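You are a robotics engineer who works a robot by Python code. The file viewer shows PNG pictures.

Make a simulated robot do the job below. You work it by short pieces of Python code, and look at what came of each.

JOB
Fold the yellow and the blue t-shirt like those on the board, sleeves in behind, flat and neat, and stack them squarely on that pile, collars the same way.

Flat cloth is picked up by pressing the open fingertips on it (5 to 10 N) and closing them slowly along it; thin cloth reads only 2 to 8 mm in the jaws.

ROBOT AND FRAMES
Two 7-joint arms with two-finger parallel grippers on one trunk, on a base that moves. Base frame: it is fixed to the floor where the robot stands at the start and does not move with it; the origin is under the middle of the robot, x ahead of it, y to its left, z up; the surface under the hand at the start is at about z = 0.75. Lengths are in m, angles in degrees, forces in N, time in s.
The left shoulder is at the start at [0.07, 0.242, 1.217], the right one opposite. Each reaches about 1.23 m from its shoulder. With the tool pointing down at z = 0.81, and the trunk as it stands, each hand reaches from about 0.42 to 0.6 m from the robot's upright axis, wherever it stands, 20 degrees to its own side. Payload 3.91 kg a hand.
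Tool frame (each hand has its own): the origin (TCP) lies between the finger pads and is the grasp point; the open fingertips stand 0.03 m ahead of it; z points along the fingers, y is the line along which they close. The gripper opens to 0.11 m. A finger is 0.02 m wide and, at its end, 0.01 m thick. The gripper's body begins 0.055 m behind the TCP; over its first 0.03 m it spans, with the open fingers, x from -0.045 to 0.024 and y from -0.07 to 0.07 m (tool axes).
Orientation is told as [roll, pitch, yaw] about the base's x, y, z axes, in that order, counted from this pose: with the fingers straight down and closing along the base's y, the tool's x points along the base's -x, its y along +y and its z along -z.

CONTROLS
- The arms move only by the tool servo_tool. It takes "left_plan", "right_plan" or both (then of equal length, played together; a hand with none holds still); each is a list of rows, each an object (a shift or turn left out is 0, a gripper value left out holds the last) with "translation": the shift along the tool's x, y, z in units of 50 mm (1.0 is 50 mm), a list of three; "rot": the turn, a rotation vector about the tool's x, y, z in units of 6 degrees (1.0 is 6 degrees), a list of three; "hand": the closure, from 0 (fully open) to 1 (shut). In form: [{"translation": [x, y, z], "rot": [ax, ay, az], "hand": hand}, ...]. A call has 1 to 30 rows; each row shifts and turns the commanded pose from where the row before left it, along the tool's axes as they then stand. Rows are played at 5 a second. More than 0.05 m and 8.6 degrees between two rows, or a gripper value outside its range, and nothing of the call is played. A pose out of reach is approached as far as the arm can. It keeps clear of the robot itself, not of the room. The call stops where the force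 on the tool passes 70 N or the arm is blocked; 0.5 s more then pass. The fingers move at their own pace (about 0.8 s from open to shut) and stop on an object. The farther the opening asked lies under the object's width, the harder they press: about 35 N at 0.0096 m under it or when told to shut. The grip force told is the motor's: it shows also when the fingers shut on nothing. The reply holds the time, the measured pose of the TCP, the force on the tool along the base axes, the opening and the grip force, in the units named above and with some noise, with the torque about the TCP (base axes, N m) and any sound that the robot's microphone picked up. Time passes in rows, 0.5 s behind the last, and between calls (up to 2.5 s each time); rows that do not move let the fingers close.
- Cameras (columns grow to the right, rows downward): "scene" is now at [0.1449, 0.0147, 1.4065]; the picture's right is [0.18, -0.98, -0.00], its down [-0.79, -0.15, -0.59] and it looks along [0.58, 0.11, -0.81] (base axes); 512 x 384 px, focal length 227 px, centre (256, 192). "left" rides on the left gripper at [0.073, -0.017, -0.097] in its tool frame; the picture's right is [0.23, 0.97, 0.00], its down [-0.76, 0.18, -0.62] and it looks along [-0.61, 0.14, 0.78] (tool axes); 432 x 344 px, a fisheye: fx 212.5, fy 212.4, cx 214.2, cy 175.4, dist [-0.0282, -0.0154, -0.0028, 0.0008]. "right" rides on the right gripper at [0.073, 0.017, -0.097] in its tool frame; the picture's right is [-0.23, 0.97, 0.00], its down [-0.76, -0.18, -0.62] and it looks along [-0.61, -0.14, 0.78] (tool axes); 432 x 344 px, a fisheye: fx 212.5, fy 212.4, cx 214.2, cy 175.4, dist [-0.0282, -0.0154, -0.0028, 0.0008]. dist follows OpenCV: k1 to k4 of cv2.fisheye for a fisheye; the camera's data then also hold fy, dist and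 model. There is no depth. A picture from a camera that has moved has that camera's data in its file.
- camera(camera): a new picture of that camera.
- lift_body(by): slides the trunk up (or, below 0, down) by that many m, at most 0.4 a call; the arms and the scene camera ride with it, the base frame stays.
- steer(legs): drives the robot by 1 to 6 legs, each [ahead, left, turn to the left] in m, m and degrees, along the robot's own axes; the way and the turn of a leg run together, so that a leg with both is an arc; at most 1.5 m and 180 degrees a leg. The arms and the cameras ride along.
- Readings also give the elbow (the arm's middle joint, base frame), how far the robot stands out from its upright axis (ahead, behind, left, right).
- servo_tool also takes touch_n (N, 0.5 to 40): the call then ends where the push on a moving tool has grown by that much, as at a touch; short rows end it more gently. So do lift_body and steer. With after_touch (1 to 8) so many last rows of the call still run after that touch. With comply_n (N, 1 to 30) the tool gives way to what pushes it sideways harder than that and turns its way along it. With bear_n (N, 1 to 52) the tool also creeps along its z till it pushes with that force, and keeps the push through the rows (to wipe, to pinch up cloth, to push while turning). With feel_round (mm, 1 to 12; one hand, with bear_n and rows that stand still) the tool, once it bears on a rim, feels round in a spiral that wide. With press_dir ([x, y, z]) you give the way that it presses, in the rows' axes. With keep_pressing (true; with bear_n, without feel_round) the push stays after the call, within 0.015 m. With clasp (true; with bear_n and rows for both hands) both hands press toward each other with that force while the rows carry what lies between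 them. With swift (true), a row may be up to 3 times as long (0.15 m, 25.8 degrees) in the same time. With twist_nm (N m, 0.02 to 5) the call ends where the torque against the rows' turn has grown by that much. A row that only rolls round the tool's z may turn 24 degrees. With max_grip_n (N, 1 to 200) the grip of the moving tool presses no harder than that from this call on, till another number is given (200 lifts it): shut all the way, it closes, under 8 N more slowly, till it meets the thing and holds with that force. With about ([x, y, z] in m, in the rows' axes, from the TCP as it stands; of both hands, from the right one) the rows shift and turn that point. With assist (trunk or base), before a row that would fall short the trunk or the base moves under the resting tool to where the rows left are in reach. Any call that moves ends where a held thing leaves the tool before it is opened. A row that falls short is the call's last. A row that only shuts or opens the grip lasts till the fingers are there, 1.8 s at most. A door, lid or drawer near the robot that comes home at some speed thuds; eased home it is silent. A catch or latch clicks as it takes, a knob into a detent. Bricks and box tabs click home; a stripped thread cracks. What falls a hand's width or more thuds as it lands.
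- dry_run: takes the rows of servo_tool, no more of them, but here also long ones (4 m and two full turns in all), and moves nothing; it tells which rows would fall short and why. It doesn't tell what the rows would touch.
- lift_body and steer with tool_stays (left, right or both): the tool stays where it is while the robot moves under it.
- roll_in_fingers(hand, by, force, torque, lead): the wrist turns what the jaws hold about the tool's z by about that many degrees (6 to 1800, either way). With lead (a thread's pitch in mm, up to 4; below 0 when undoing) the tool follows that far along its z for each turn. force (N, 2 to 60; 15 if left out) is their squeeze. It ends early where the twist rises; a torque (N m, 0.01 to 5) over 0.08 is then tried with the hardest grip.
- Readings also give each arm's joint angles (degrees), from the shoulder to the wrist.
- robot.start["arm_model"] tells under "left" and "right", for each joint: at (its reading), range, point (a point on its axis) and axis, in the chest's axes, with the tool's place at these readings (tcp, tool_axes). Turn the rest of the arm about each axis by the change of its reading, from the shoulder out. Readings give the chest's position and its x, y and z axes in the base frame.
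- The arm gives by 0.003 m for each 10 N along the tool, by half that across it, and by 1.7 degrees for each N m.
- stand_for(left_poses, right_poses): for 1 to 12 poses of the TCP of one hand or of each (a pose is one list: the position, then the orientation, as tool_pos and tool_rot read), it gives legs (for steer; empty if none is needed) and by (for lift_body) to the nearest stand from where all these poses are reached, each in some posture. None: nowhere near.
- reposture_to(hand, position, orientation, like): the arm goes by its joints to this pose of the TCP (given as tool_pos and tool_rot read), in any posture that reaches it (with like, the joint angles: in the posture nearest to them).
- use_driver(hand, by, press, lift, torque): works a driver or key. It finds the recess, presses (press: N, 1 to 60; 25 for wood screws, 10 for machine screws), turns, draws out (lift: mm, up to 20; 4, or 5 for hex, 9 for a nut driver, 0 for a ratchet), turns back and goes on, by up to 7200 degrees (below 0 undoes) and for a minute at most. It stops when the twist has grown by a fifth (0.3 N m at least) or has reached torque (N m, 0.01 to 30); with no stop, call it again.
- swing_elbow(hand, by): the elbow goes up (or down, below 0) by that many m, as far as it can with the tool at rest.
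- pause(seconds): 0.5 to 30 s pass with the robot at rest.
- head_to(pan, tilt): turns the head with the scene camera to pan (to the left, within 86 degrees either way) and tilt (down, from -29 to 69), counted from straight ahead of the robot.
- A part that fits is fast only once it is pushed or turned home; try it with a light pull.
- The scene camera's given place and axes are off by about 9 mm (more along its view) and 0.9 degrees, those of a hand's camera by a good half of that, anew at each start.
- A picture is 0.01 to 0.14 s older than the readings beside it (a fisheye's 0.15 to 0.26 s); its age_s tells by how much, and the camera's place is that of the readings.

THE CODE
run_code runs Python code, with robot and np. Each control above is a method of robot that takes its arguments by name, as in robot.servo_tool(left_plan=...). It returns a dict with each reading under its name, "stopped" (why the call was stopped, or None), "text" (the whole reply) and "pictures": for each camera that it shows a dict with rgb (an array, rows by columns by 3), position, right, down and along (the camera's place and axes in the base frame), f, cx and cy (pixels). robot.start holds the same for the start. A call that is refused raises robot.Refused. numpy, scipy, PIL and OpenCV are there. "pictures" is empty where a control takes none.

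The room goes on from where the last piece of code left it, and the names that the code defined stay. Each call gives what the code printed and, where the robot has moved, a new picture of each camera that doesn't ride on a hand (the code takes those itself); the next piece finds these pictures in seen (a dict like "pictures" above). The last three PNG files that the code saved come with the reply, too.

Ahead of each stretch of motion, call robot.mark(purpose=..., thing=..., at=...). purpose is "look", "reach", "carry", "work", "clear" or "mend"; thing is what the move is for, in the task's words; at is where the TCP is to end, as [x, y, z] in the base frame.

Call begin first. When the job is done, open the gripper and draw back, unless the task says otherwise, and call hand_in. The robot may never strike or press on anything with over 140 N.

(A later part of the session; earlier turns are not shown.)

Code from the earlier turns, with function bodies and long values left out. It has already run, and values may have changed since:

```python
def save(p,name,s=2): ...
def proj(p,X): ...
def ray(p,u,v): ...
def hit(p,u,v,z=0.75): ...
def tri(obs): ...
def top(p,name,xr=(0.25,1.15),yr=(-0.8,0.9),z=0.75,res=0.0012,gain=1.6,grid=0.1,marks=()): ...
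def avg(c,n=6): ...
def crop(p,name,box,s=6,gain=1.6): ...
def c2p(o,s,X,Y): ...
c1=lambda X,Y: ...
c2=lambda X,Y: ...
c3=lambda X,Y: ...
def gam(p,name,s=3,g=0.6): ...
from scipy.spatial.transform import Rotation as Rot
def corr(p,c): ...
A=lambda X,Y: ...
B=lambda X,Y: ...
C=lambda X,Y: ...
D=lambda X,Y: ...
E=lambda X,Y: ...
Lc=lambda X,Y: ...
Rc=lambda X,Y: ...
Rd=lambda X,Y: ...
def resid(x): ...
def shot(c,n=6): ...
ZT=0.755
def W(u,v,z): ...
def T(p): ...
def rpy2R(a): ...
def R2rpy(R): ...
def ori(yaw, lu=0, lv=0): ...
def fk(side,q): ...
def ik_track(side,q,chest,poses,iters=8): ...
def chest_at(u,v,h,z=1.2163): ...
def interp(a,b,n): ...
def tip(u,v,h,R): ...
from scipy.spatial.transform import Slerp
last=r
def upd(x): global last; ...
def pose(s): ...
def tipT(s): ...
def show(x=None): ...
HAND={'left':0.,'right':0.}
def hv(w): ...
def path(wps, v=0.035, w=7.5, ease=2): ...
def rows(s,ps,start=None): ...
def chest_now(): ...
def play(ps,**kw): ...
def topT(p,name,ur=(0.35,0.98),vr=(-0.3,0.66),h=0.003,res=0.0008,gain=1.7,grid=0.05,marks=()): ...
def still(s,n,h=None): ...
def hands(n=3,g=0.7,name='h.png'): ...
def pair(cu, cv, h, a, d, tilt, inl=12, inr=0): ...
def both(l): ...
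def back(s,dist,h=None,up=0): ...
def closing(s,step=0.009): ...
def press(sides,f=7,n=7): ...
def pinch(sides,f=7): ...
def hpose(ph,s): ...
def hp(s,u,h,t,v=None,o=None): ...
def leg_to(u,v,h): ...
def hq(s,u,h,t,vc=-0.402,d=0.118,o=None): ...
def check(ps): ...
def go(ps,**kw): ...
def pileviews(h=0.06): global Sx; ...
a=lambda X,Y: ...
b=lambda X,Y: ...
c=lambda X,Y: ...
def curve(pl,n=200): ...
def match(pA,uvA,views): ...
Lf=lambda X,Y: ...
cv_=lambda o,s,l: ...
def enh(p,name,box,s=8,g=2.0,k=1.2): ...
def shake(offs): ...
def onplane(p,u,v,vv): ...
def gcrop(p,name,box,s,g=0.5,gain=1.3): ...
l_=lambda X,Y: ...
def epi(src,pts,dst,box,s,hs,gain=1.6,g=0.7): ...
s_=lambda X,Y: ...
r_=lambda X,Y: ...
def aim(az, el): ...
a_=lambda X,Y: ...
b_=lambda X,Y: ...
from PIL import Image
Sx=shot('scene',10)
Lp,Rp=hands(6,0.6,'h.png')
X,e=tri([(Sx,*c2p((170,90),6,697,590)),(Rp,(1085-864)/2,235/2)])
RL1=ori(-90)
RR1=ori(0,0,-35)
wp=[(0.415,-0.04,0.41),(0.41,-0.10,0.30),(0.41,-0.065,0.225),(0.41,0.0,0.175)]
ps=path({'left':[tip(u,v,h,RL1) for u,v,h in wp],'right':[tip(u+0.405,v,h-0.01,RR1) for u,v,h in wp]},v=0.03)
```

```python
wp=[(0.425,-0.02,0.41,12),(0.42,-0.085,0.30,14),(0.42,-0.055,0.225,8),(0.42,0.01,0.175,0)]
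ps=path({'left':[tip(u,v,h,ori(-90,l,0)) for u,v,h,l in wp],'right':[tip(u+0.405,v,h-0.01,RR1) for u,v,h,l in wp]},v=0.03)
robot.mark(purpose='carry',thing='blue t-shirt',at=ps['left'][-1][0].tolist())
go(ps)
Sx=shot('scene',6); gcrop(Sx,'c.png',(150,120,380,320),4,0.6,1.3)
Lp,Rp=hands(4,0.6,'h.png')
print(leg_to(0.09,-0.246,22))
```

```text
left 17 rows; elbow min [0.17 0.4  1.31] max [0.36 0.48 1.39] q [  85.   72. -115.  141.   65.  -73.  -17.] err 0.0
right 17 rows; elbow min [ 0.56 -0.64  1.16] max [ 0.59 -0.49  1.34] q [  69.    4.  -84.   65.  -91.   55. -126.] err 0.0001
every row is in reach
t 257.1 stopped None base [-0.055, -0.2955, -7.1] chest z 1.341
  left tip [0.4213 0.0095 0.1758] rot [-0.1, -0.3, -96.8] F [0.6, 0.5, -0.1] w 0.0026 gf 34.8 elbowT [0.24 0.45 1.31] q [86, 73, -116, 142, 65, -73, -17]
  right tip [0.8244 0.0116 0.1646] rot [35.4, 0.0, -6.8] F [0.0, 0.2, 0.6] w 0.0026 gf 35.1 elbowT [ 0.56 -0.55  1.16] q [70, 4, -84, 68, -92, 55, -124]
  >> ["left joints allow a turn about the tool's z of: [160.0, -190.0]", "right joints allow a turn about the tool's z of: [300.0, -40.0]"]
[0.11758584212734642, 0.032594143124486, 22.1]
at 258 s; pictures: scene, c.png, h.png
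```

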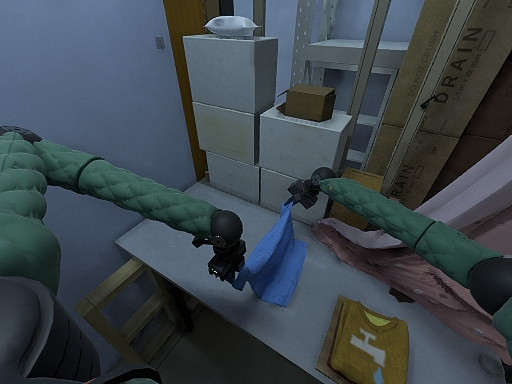

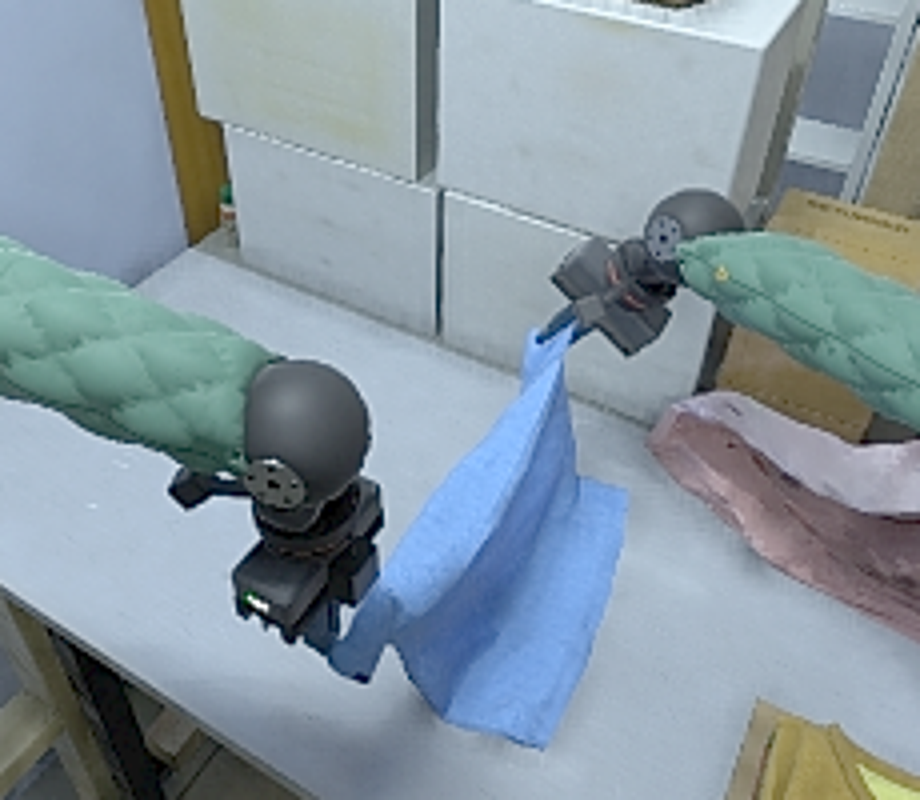

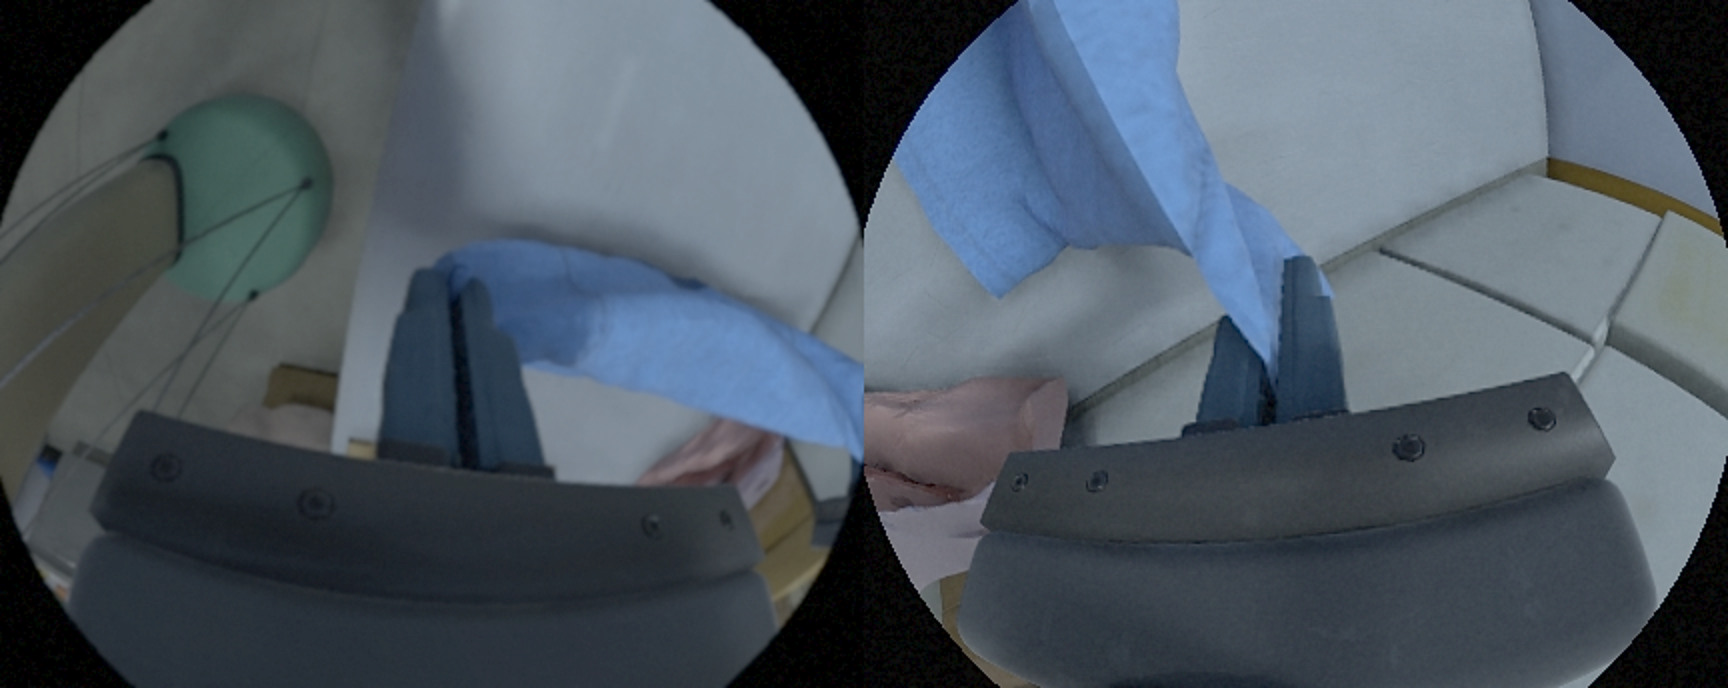

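```python
robot.mark(purpose='carry',thing='blue t-shirt',at=tip(0.385,0.185,0.175,RL1)[0].tolist())
upd(robot.steer(legs=[leg_to(0.09,-0.262,21)])); show()
Sx=shot('scene',6); gcrop(Sx,'c.png',(150,120,380,320),4,0.6,1.3)
Lp,Rp=hands(4,0.6,'h.png')
topT(Sx,'t.png',(0.35,0.98),(-0.3,0.66),h=0.003,res=0.001,gain=1.7,grid=0.05);
```

```text
t 260.6 stopped None base [0.0575, -0.2672, 13.8] chest z 1.3409
  left tip [0.3888 0.1867 0.1751] rot [0.2, -0.1, -75.7] F [0.2, 0.0, 0.1] w 0.0026 gf 34.7 elbowT [0.06 0.53 1.31] q [86, 73, -116, 142, 65, -73, -16]
  right tip [0.7632 0.3344 0.1646] rot [35.4, 0.1, 14.3] F [0.2, 0.1, 0.5] w 0.0026 gf 35.0 elbowT [ 0.72 -0.28  1.16] q [70, 4, -84, 68, -92, 55, -124]
at 262 s; pictures: scene, c.png, h.png, t.png
```

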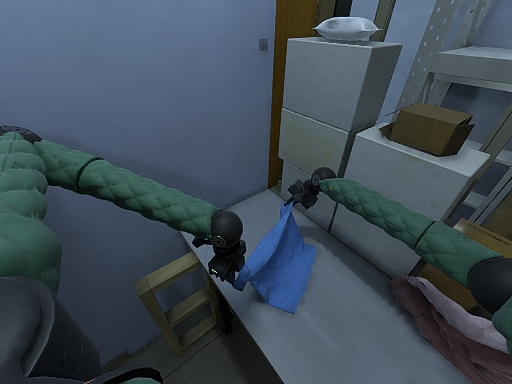

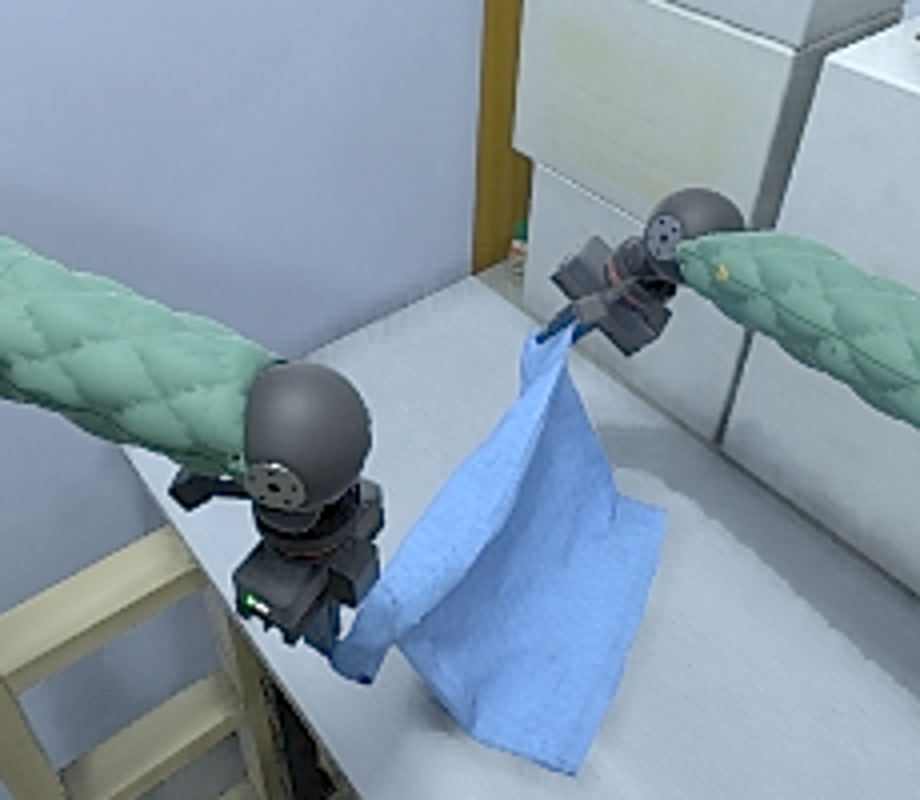

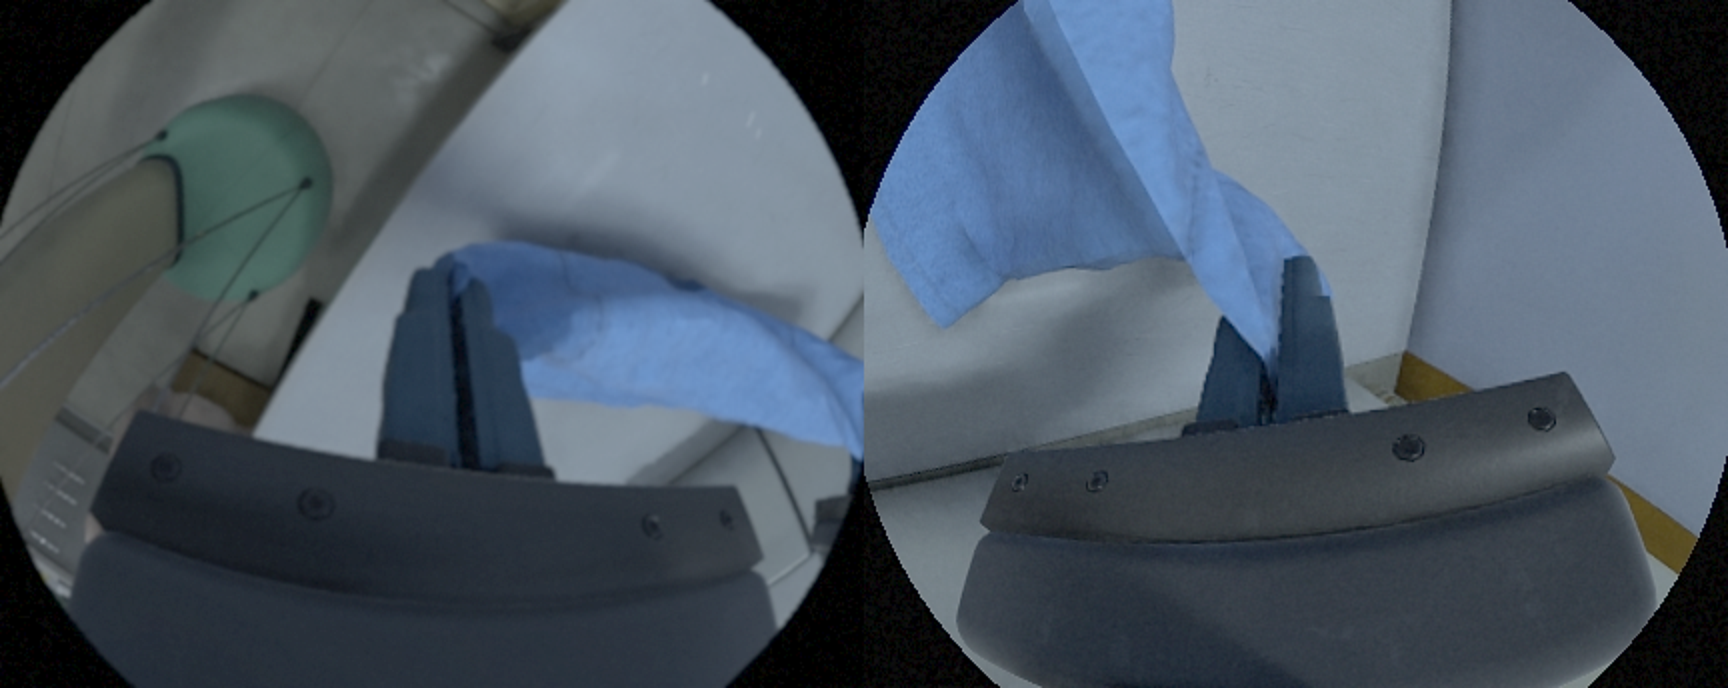

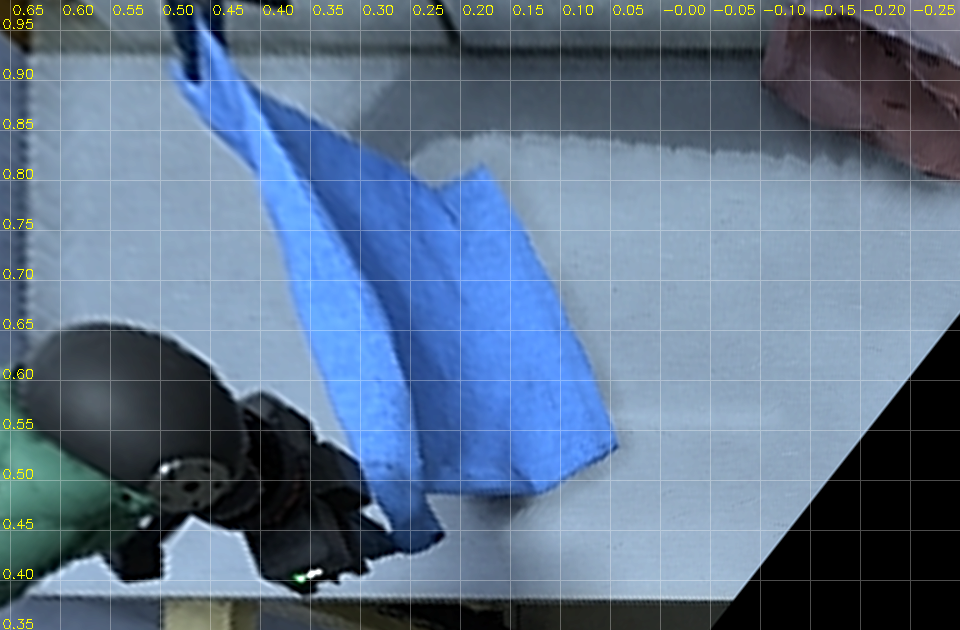

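```python
L=tipT('left'); Rr=tipT('right'); e1=(Rr-L)[:2]; e1/=np.linalg.norm(e1); e2=np.array([-e1[1],e1[0]])
def loc(X): 
    t=T(X); d=t[:2]-L[:2]; return np.round([d@e1,d@e2,t[2]-ZT],3)
for px in [(500,241),(560,247),(690,283),(800,330)]:
    print(px,[loc(hit(Lp,px[0]/2,px[1]/2,ZT+h)).tolist() for h in (0.14,0.1,0.06,0.02)])
for px in [(1175,30),(1190,110),(1215,170),(1275,210),(1100,110),(1050,30)]:
    print(px,[loc(hit(Rp,(px[0]-864)/2,px[1]/2,ZT+h)).tolist() for h in (0.14,0.1,0.06,0.02)])
gcrop(Lp,'a.png',(190,80,432,250),5,0.6,1.2); gcrop(Rp,'b.png',(0,0,260,200),5,0.8,1.1)
```

```text
(500, 241) [[0.025, 0.01, 0.14], [0.036, -0.006, 0.1], [0.047, -0.021, 0.06], [0.059, -0.037, 0.02]]
(560, 247) [[0.051, 0.014, 0.14], [0.069, -0.0, 0.1], [0.087, -0.015, 0.06], [0.104, -0.029, 0.02]]
(690, 283) [[0.127, 0.017, 0.14], [0.164, 0.004, 0.1], [0.2, -0.01, 0.06], [0.237, -0.023, 0.02]]
(800, 330) [[0.249, 0.019, 0.14], [0.316, 0.005, 0.1], [0.383, -0.008, 0.06], [0.45, -0.021, 0.02]]
(1175, 30) [[0.306, -0.004, 0.14], [0.298, 0.013, 0.1], [0.291, 0.029, 0.06], [0.284, 0.046, 0.02]]
(1190, 110) [[0.337, -0.007, 0.14], [0.339, 0.009, 0.1], [0.341, 0.024, 0.06], [0.342, 0.04, 0.02]]
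(1215, 170) [[0.362, -0.005, 0.14], [0.371, 0.011, 0.1], [0.379, 0.028, 0.06], [0.388, 0.044, 0.02]]
(1275, 210) [[0.387, 0.015, 0.14], [0.403, 0.036, 0.1], [0.418, 0.058, 0.06], [0.433, 0.08, 0.02]]
(1100, 110) [[0.326, -0.037, 0.14], [0.324, -0.029, 0.1], [0.322, -0.022, 0.06], [0.32, -0.015, 0.02]]
(1050, 30) [[0.289, -0.045, 0.14], [0.277, -0.04, 0.1], [0.265, -0.035, 0.06], [0.253, -0.03, 0.02]]
at 262 s; pictures: a.png, b.png
```

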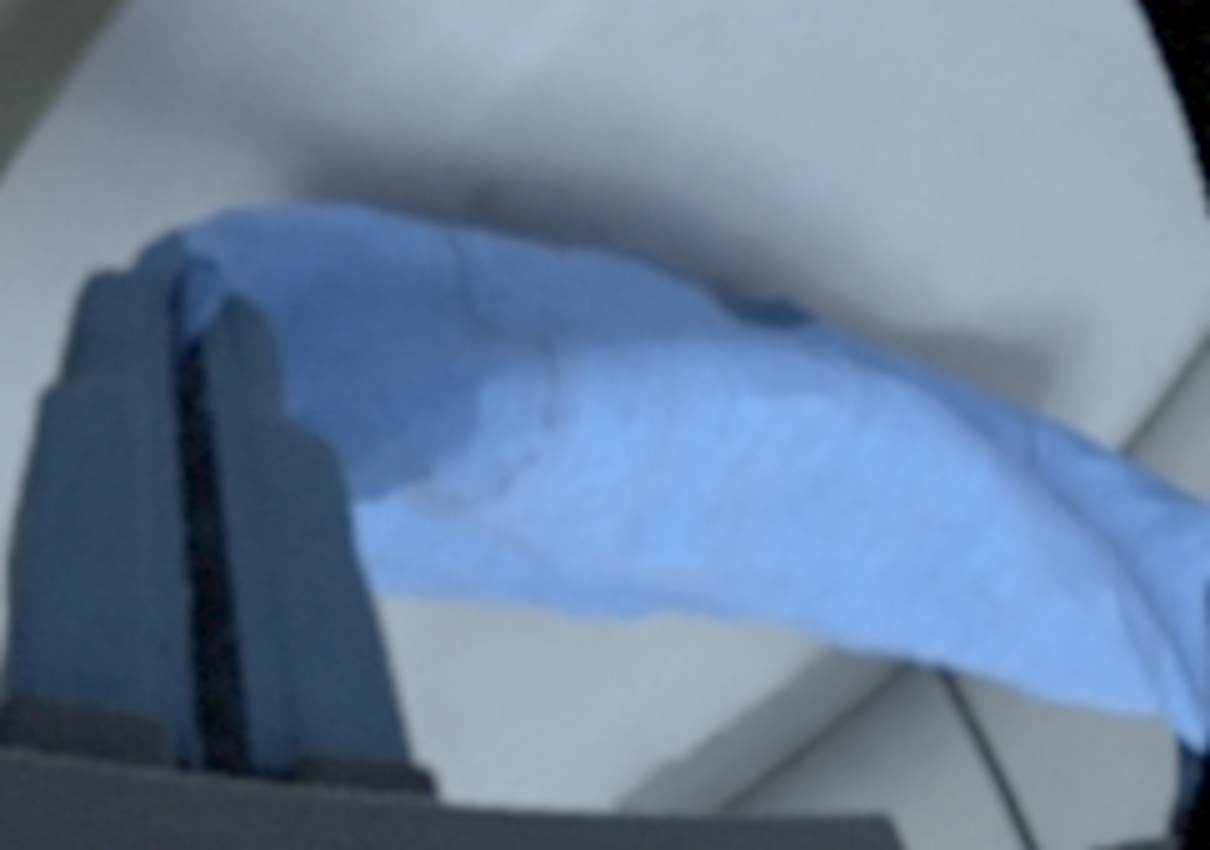

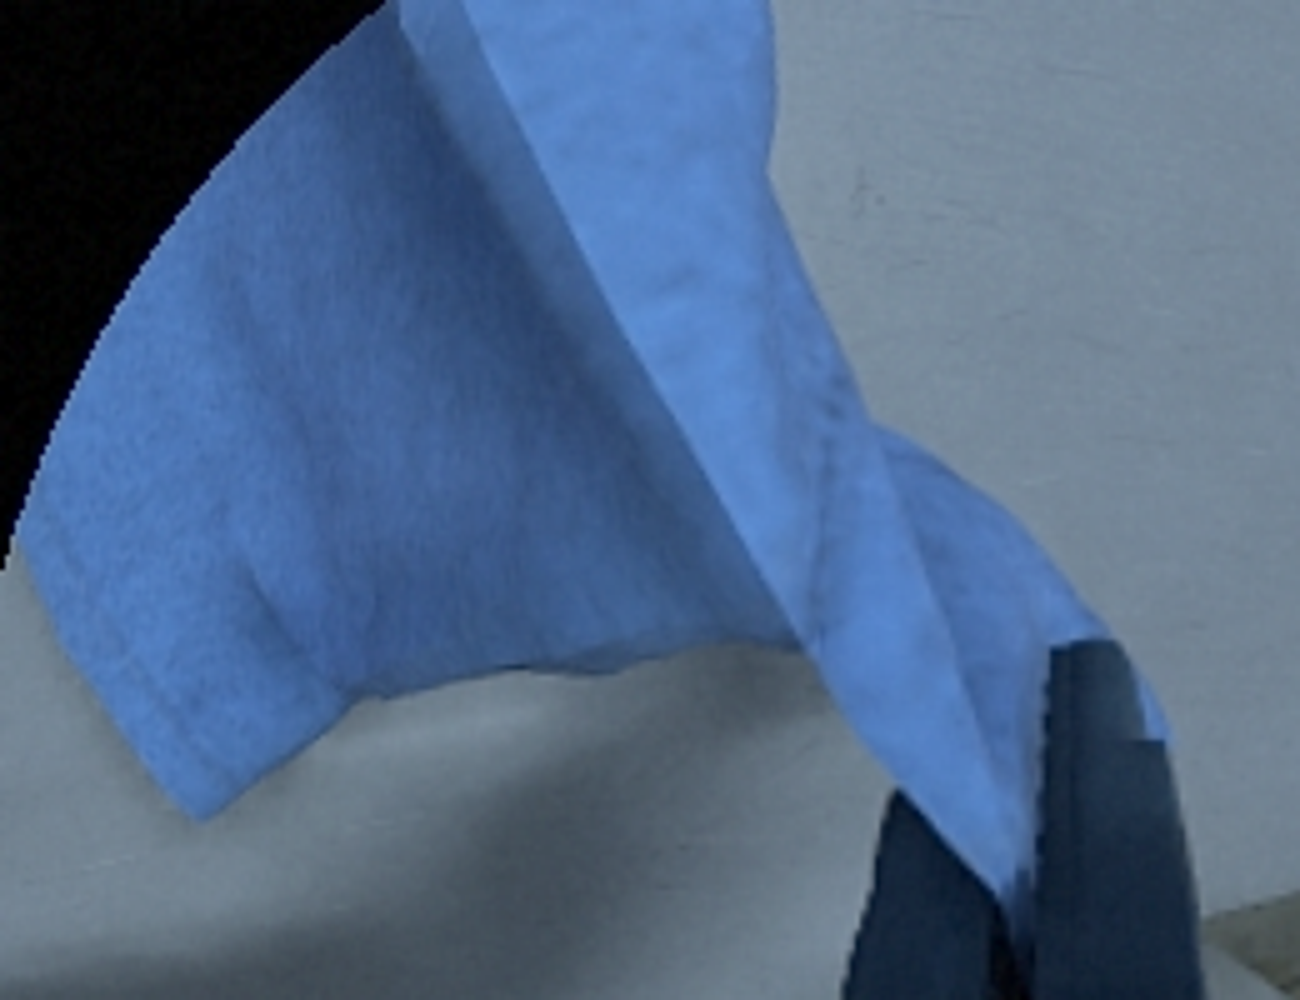

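```python
RLc=pose('left')[1]; RRc=pose('right')[1]
def off(p,a,b,h,R): 
    q=p[:2]+a*e1+b*e2; return tip(q[0],q[1],h,R)
wp=[(0.005,0.045,0.15),(0.01,0.06,0.112),(0.012,0.035,0.075),(0.015,-0.02,0.042)]
ps=path({'left':[off(L,a,b,h,RLc) for a,b,h in wp],'right':[off(Rr,a,b,h-0.008,RRc) for a,b,h in wp]},v=0.022)
robot.mark(purpose='carry',thing='blue t-shirt',at=ps['left'][-1][0].tolist())
ok=check(ps)
```

```text
left 12 rows; elbow min [0.02 0.53 1.25] max [0.14 0.54 1.31] q [  76.   63. -120.  130.   54.  -64.  -12.] err 0.0002
right 12 rows; elbow min [ 0.66 -0.26  1.09] max [ 0.71 -0.2   1.15] q [  62.    1.  -84.   54.  -90.   51. -138.] err 0.0001
every row is in reach
at 262 s; pictures: scene
```

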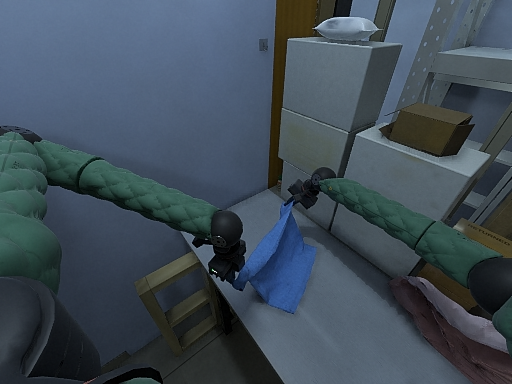

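```python
play(ps); show()
Sx=shot('scene',6); gcrop(Sx,'c.png',(170,150,370,340),5,0.6,1.3)
Lp,Rp=hands(4,0.6,'h.png')
topT(Sx,'t.png',(0.35,0.98),(-0.3,0.66),h=0.003,res=0.001,gain=1.7,grid=0.05);
```

```text
t 267.8 stopped None base [0.0575, -0.2674, 13.7] chest z 1.3406
  left tip [0.4103 0.1735 0.0416] rot [0.3, -0.1, -75.8] F [0.1, 0.5, 0.2] w 0.0026 gf 34.7 elbowT [0.14 0.52 1.25] q [75, 64, -119, 132, 53, -65, -11]
  right tip [0.7843 0.3203 0.0341] rot [35.4, 0.1, 14.3] F [0.3, 0.2, 0.5] w 0.0026 gf 35.4 elbowT [ 0.68 -0.27  1.09] q [62, 2, -85, 57, -91, 50, -135]
  >> ["left joints allow a turn about the tool's z of: [170.0, -190.0]", "right joints allow a turn about the tool's z of: [310.0, -30.0]"]
at 268 s; pictures: scene, c.png, h.png, t.png
```

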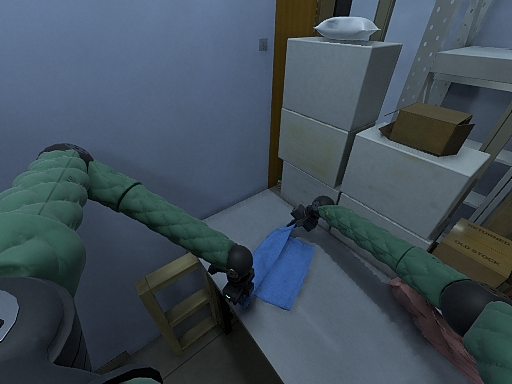

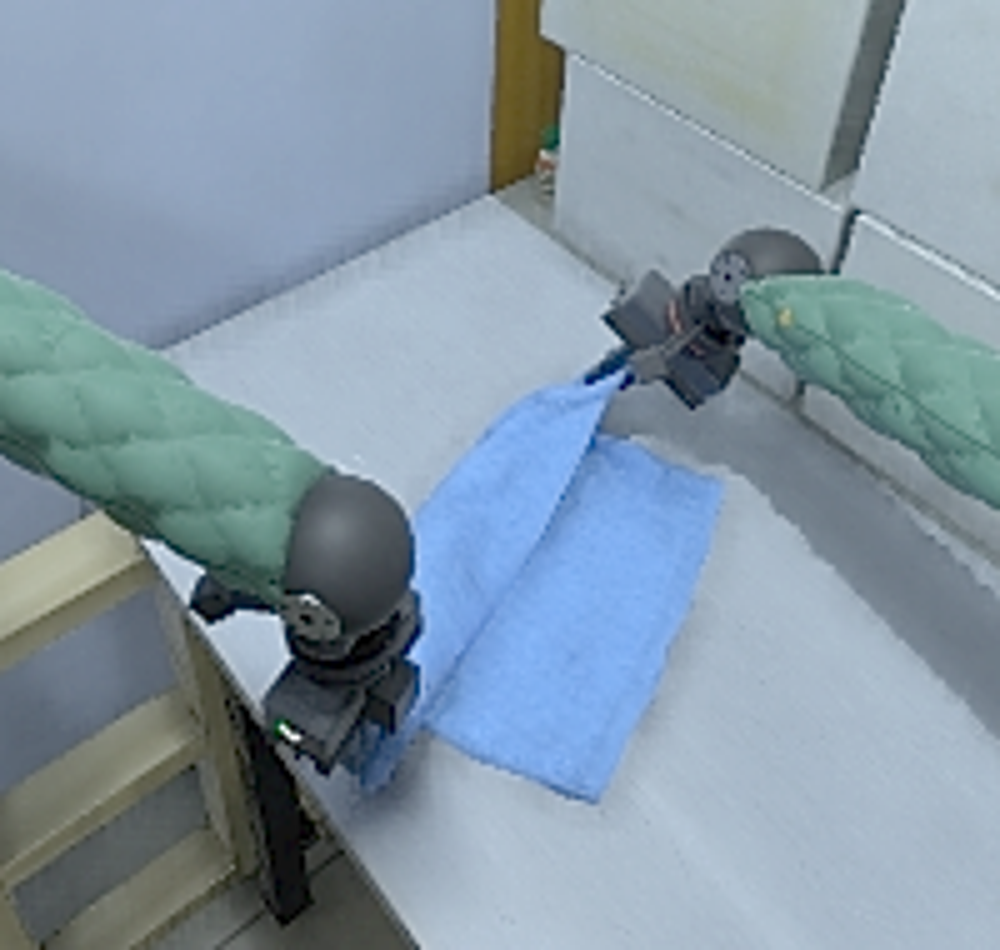

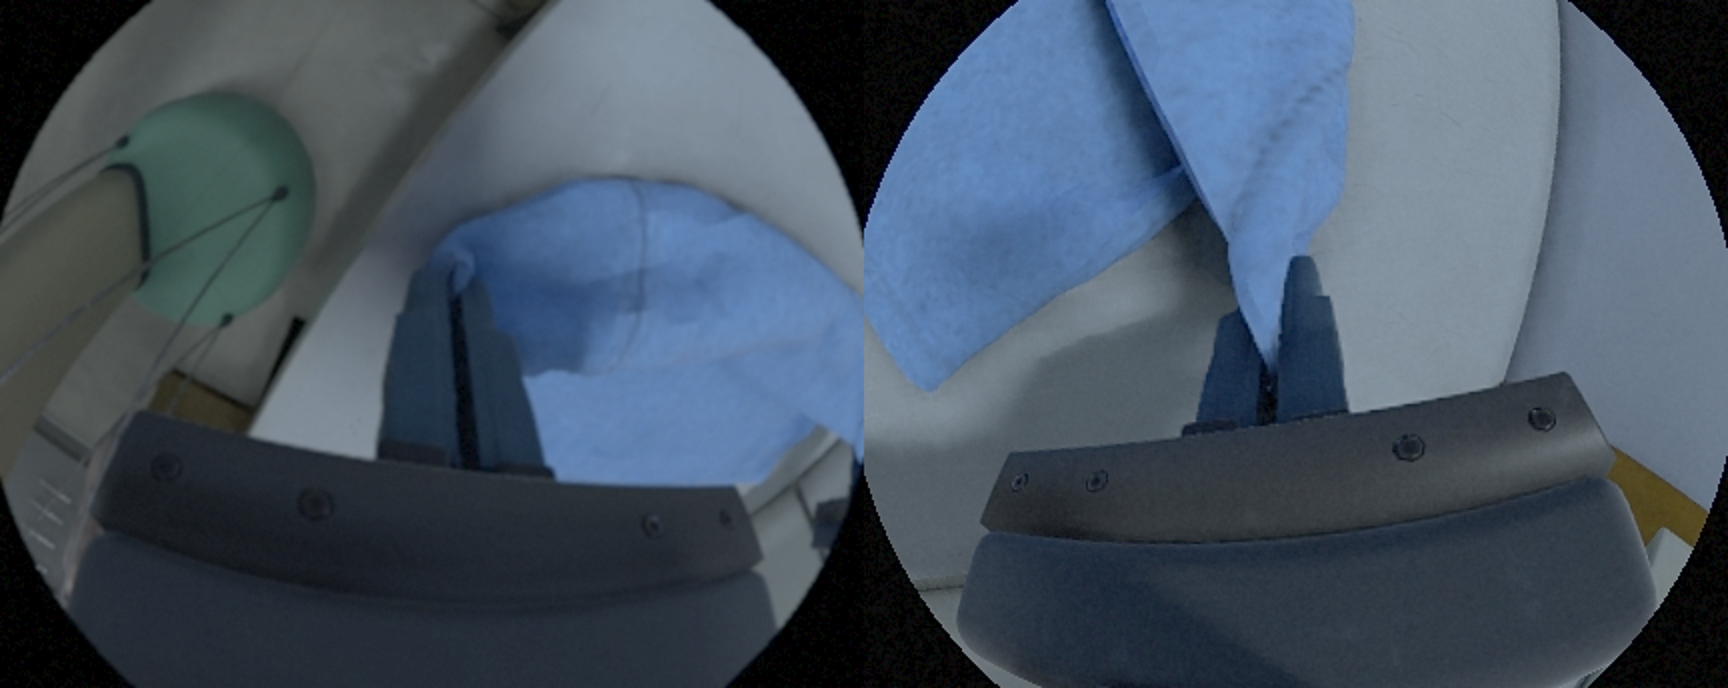

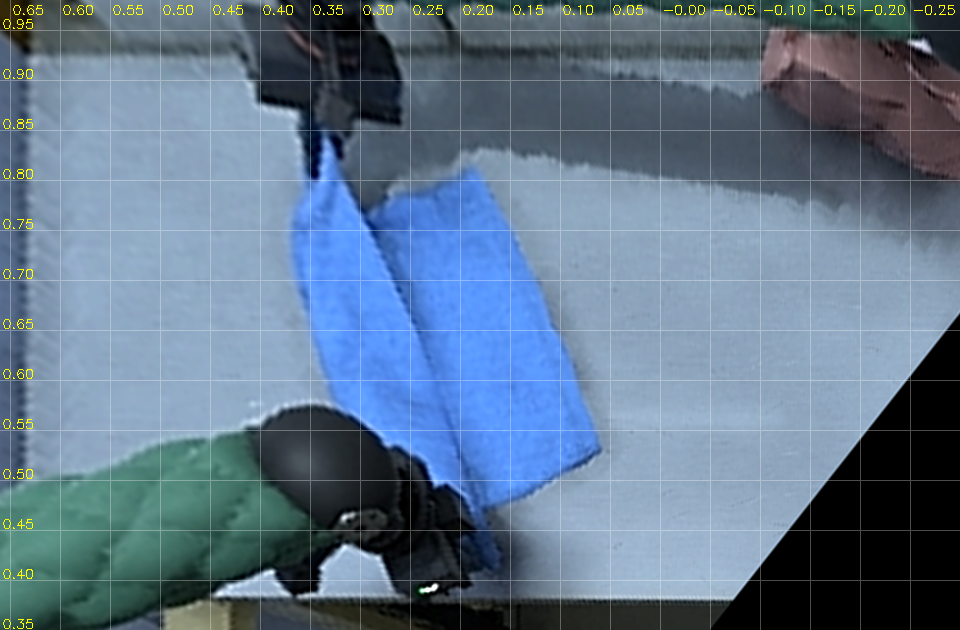

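```python
cn=np.array([0.528,0.060]); f1=np.array([0.887,0.46]); f2=np.array([-0.46,0.887])
c=cn+0.026*f1+0.02*f2; RRp=ori(-62.5); o=hv(0.042)
pR,RRc=pose('right'); pL,RLc=pose('left')
Rm=Slerp([0,1],Rot.from_matrix([RRc,RRp]))([0.25,0.7]).as_matrix()
robot.mark(purpose='clear',thing='blue t-shirt',at=(pR-0.06*RRc[:,2]).tolist())
upd(robot.servo_tool(right_plan=still('right',2,o))); HAND['right']=o
ps=path({'right':[(pR-0.055*RRc[:,2]+W(0.012,0.005,0),RRc,o),(*tip(0.74,0.21,0.125,Rm[0]),o),(*tip(0.61,0.11,0.11,Rm[1]),o),(*tip(c[0],c[1],0.06,RRp),o)],
         'left':[(pL,RLc),tip(0.398,0.185,0.06,RLc),tip(0.375,0.212,0.09,ori(-65)),tip(0.365,0.225,0.10,ori(-62.5))]},v=0.035)
robot.mark(purpose='reach',thing='blue t-shirt hem corner',at=tip(c[0],c[1],0.0,RRp)[0].tolist())
go(ps)
Sx=shot('scene',6); gcrop(Sx,'c.png',(170,150,370,340),5,0.6,1.3)
Lp,Rp=hands(4,0.6,'h.png')
Image.fromarray(np.hstack([topT(p,None,(0.40,0.68),(-0.03,0.25),h=0.003,res=0.0004,grid=0.025,marks=[c]) for p in (Rp,Sx)])).save('t2.png')
```

```text
right 16 rows; elbow min [ 0.68 -0.42  1.1 ] max [ 0.75 -0.26  1.16] q [  63.   14.  -96.  104. -119.   85.   -3.] err 0.0001
left 16 rows; elbow min [0.04 0.52 1.25] max [0.14 0.53 1.29] q [  80.   75. -118.  136.   59.  -67.  -15.] err 0.0001
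every row is in reach
t 273.0 stopped None base [0.0574, -0.2674, 13.7] chest z 1.3402
  left tip [0.365  0.2257 0.0996] rot [-0.1, -0.1, -69.7] F [0.9, 0.4, -0.2] w 0.0026 gf 35.0 elbowT [0.03 0.53 1.29] q [80, 76, -118, 137, 58, -67, -15]
  right tip [0.5419 0.0905 0.0587] rot [0.0, 0.2, -69.4] F [0.5, 0.3, 0.5] w 0.0416 gf 0.0 elbowT [ 0.71 -0.38  1.09] q [62, 14, -95, 105, -120, 86, -3]
  >> ["left joints allow a turn about the tool's z of: [160.0, -190.0]", "right joints allow a turn about the tool's z of: [210.0, -180.0]"]
at 273 s; pictures: scene, c.png, h.png, t2.png
```

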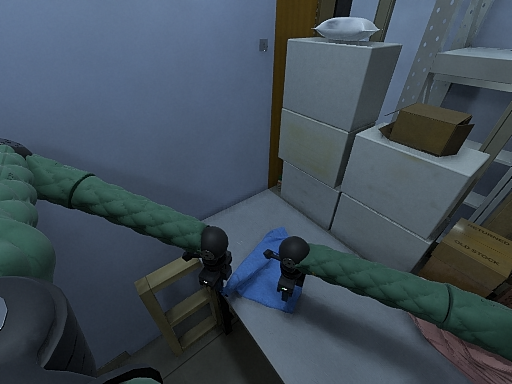

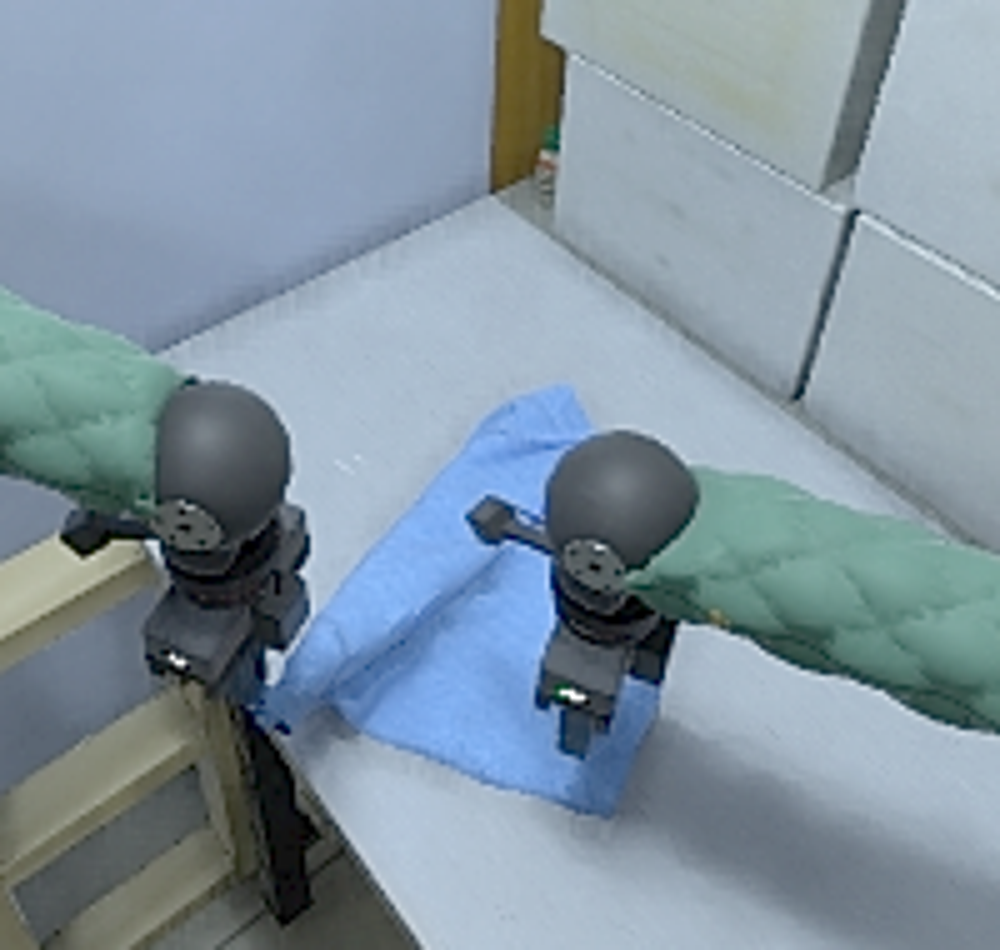

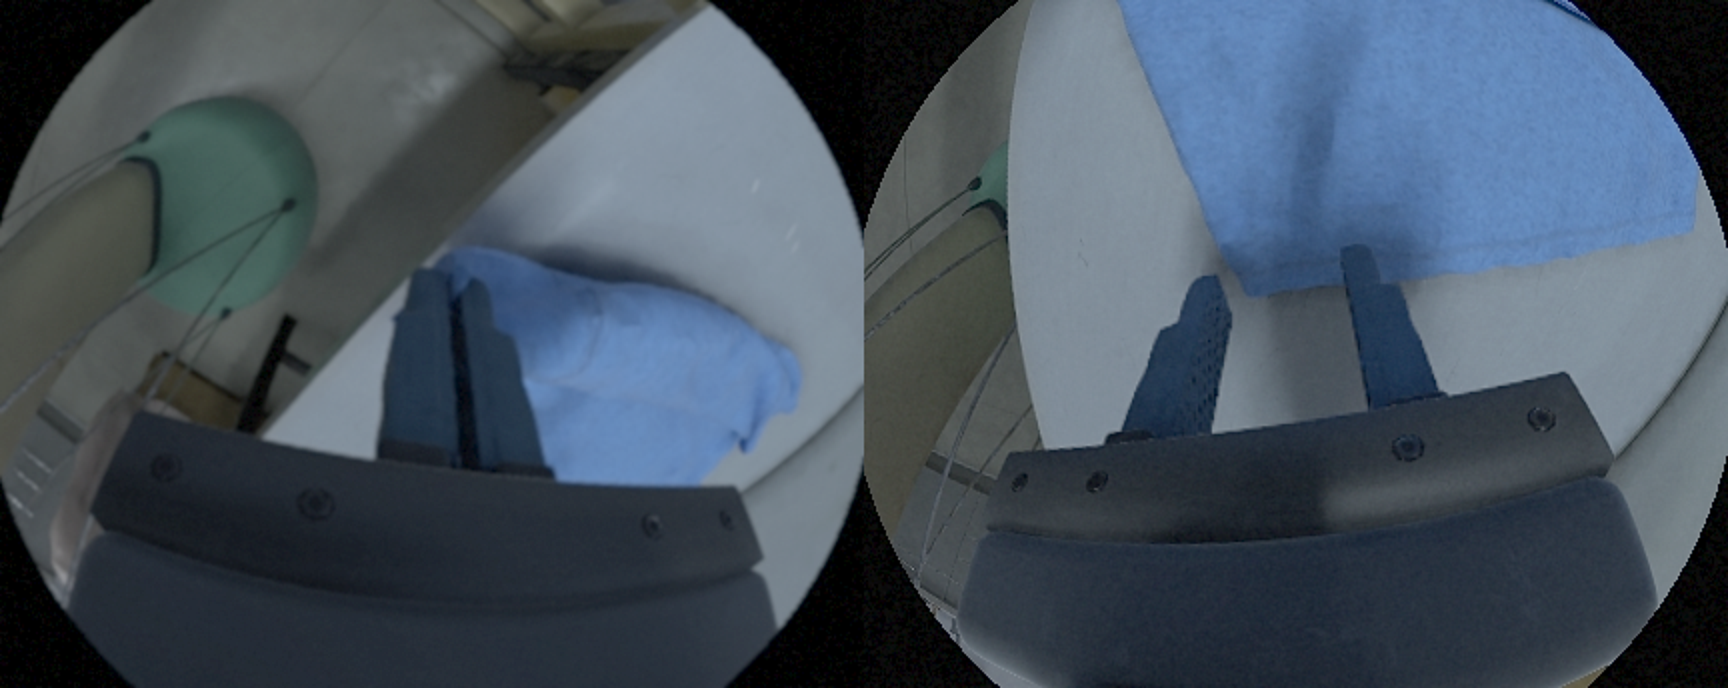

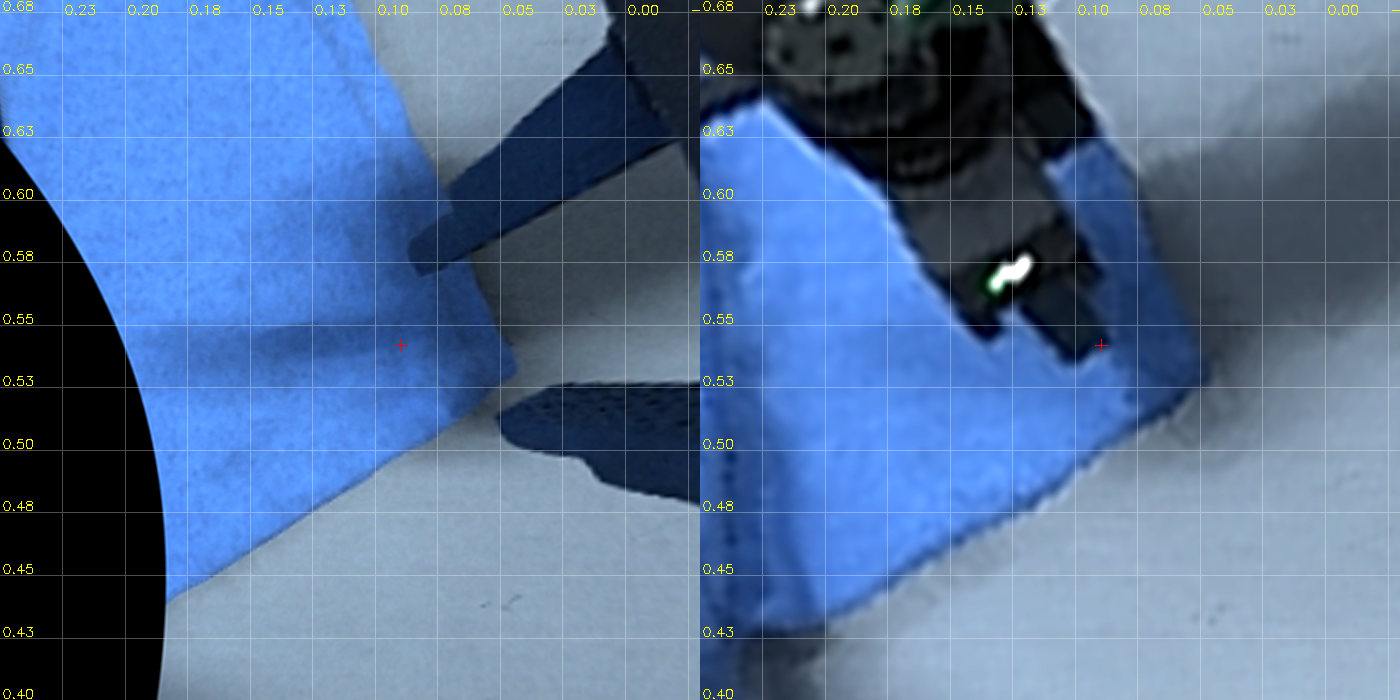

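```python
cn=np.array([0.531,0.044]); f1=np.array([0.848,0.53]); f2=np.array([-0.53,0.848])
c=cn+0.025*f1+0.021*f2; RRp=ori(-58)
ps=path({'right':[tip(c[0],c[1],0.025,RRp),tip(c[0],c[1],0.005,RRp)]},v=0.02)
play(ps); press(['right'],7); pinch(['right'],7)
Sx=shot('scene',6); gcrop(Sx,'c.png',(170,150,370,340),5,0.6,1.3)
Lp,Rp=hands(4,0.6,'h.png')
```

```text
t 275.9 stopped None base [0.0574, -0.2674, 13.7] chest z 1.3469
  left tip [0.3646 0.2252 0.1   ] rot [-0.1, -0.1, -69.7] F [0.4, 0.1, -0.3] w 0.0026 gf 34.9 elbowT [0.03 0.53 1.3 ] q [79, 76, -119, 136, 57, -66, -15]
  right tip [ 0.5412  0.0749 -0.0021] rot [0.2, -0.4, -65.3] F [-0.2, -1.7, 6.7] w 0.0416 gf 0.2 elbowT [ 0.7  -0.39  1.07] q [59, 14, -98, 102, -124, 82, -8]
  >> ["right joints allow a turn about the tool's z of: [210.0, -180.0]"]
t 287.1 stopped None base [0.0574, -0.2674, 13.7] chest z 1.3468
  left tip [0.3646 0.2252 0.1002] rot [-0.1, -0.1, -69.7] F [0.2, 0.1, -0.2] w 0.0026 gf 35.1 elbowT [0.03 0.53 1.3 ] q [79, 76, -119, 136, 57, -66, -15]
  right tip [ 0.5413  0.0752 -0.002 ] rot [0.2, -0.3, -64.9] F [1.3, 0.3, 6.5] w 0.0073 gf 3.8 elbowT [ 0.7  -0.39  1.07] q [59, 14, -98, 102, -124, 82, -9]
  >> ["right joints allow a turn about the tool's z of: [210.0, -180.0]"]
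at 287 s; pictures: scene, c.png, h.png
```

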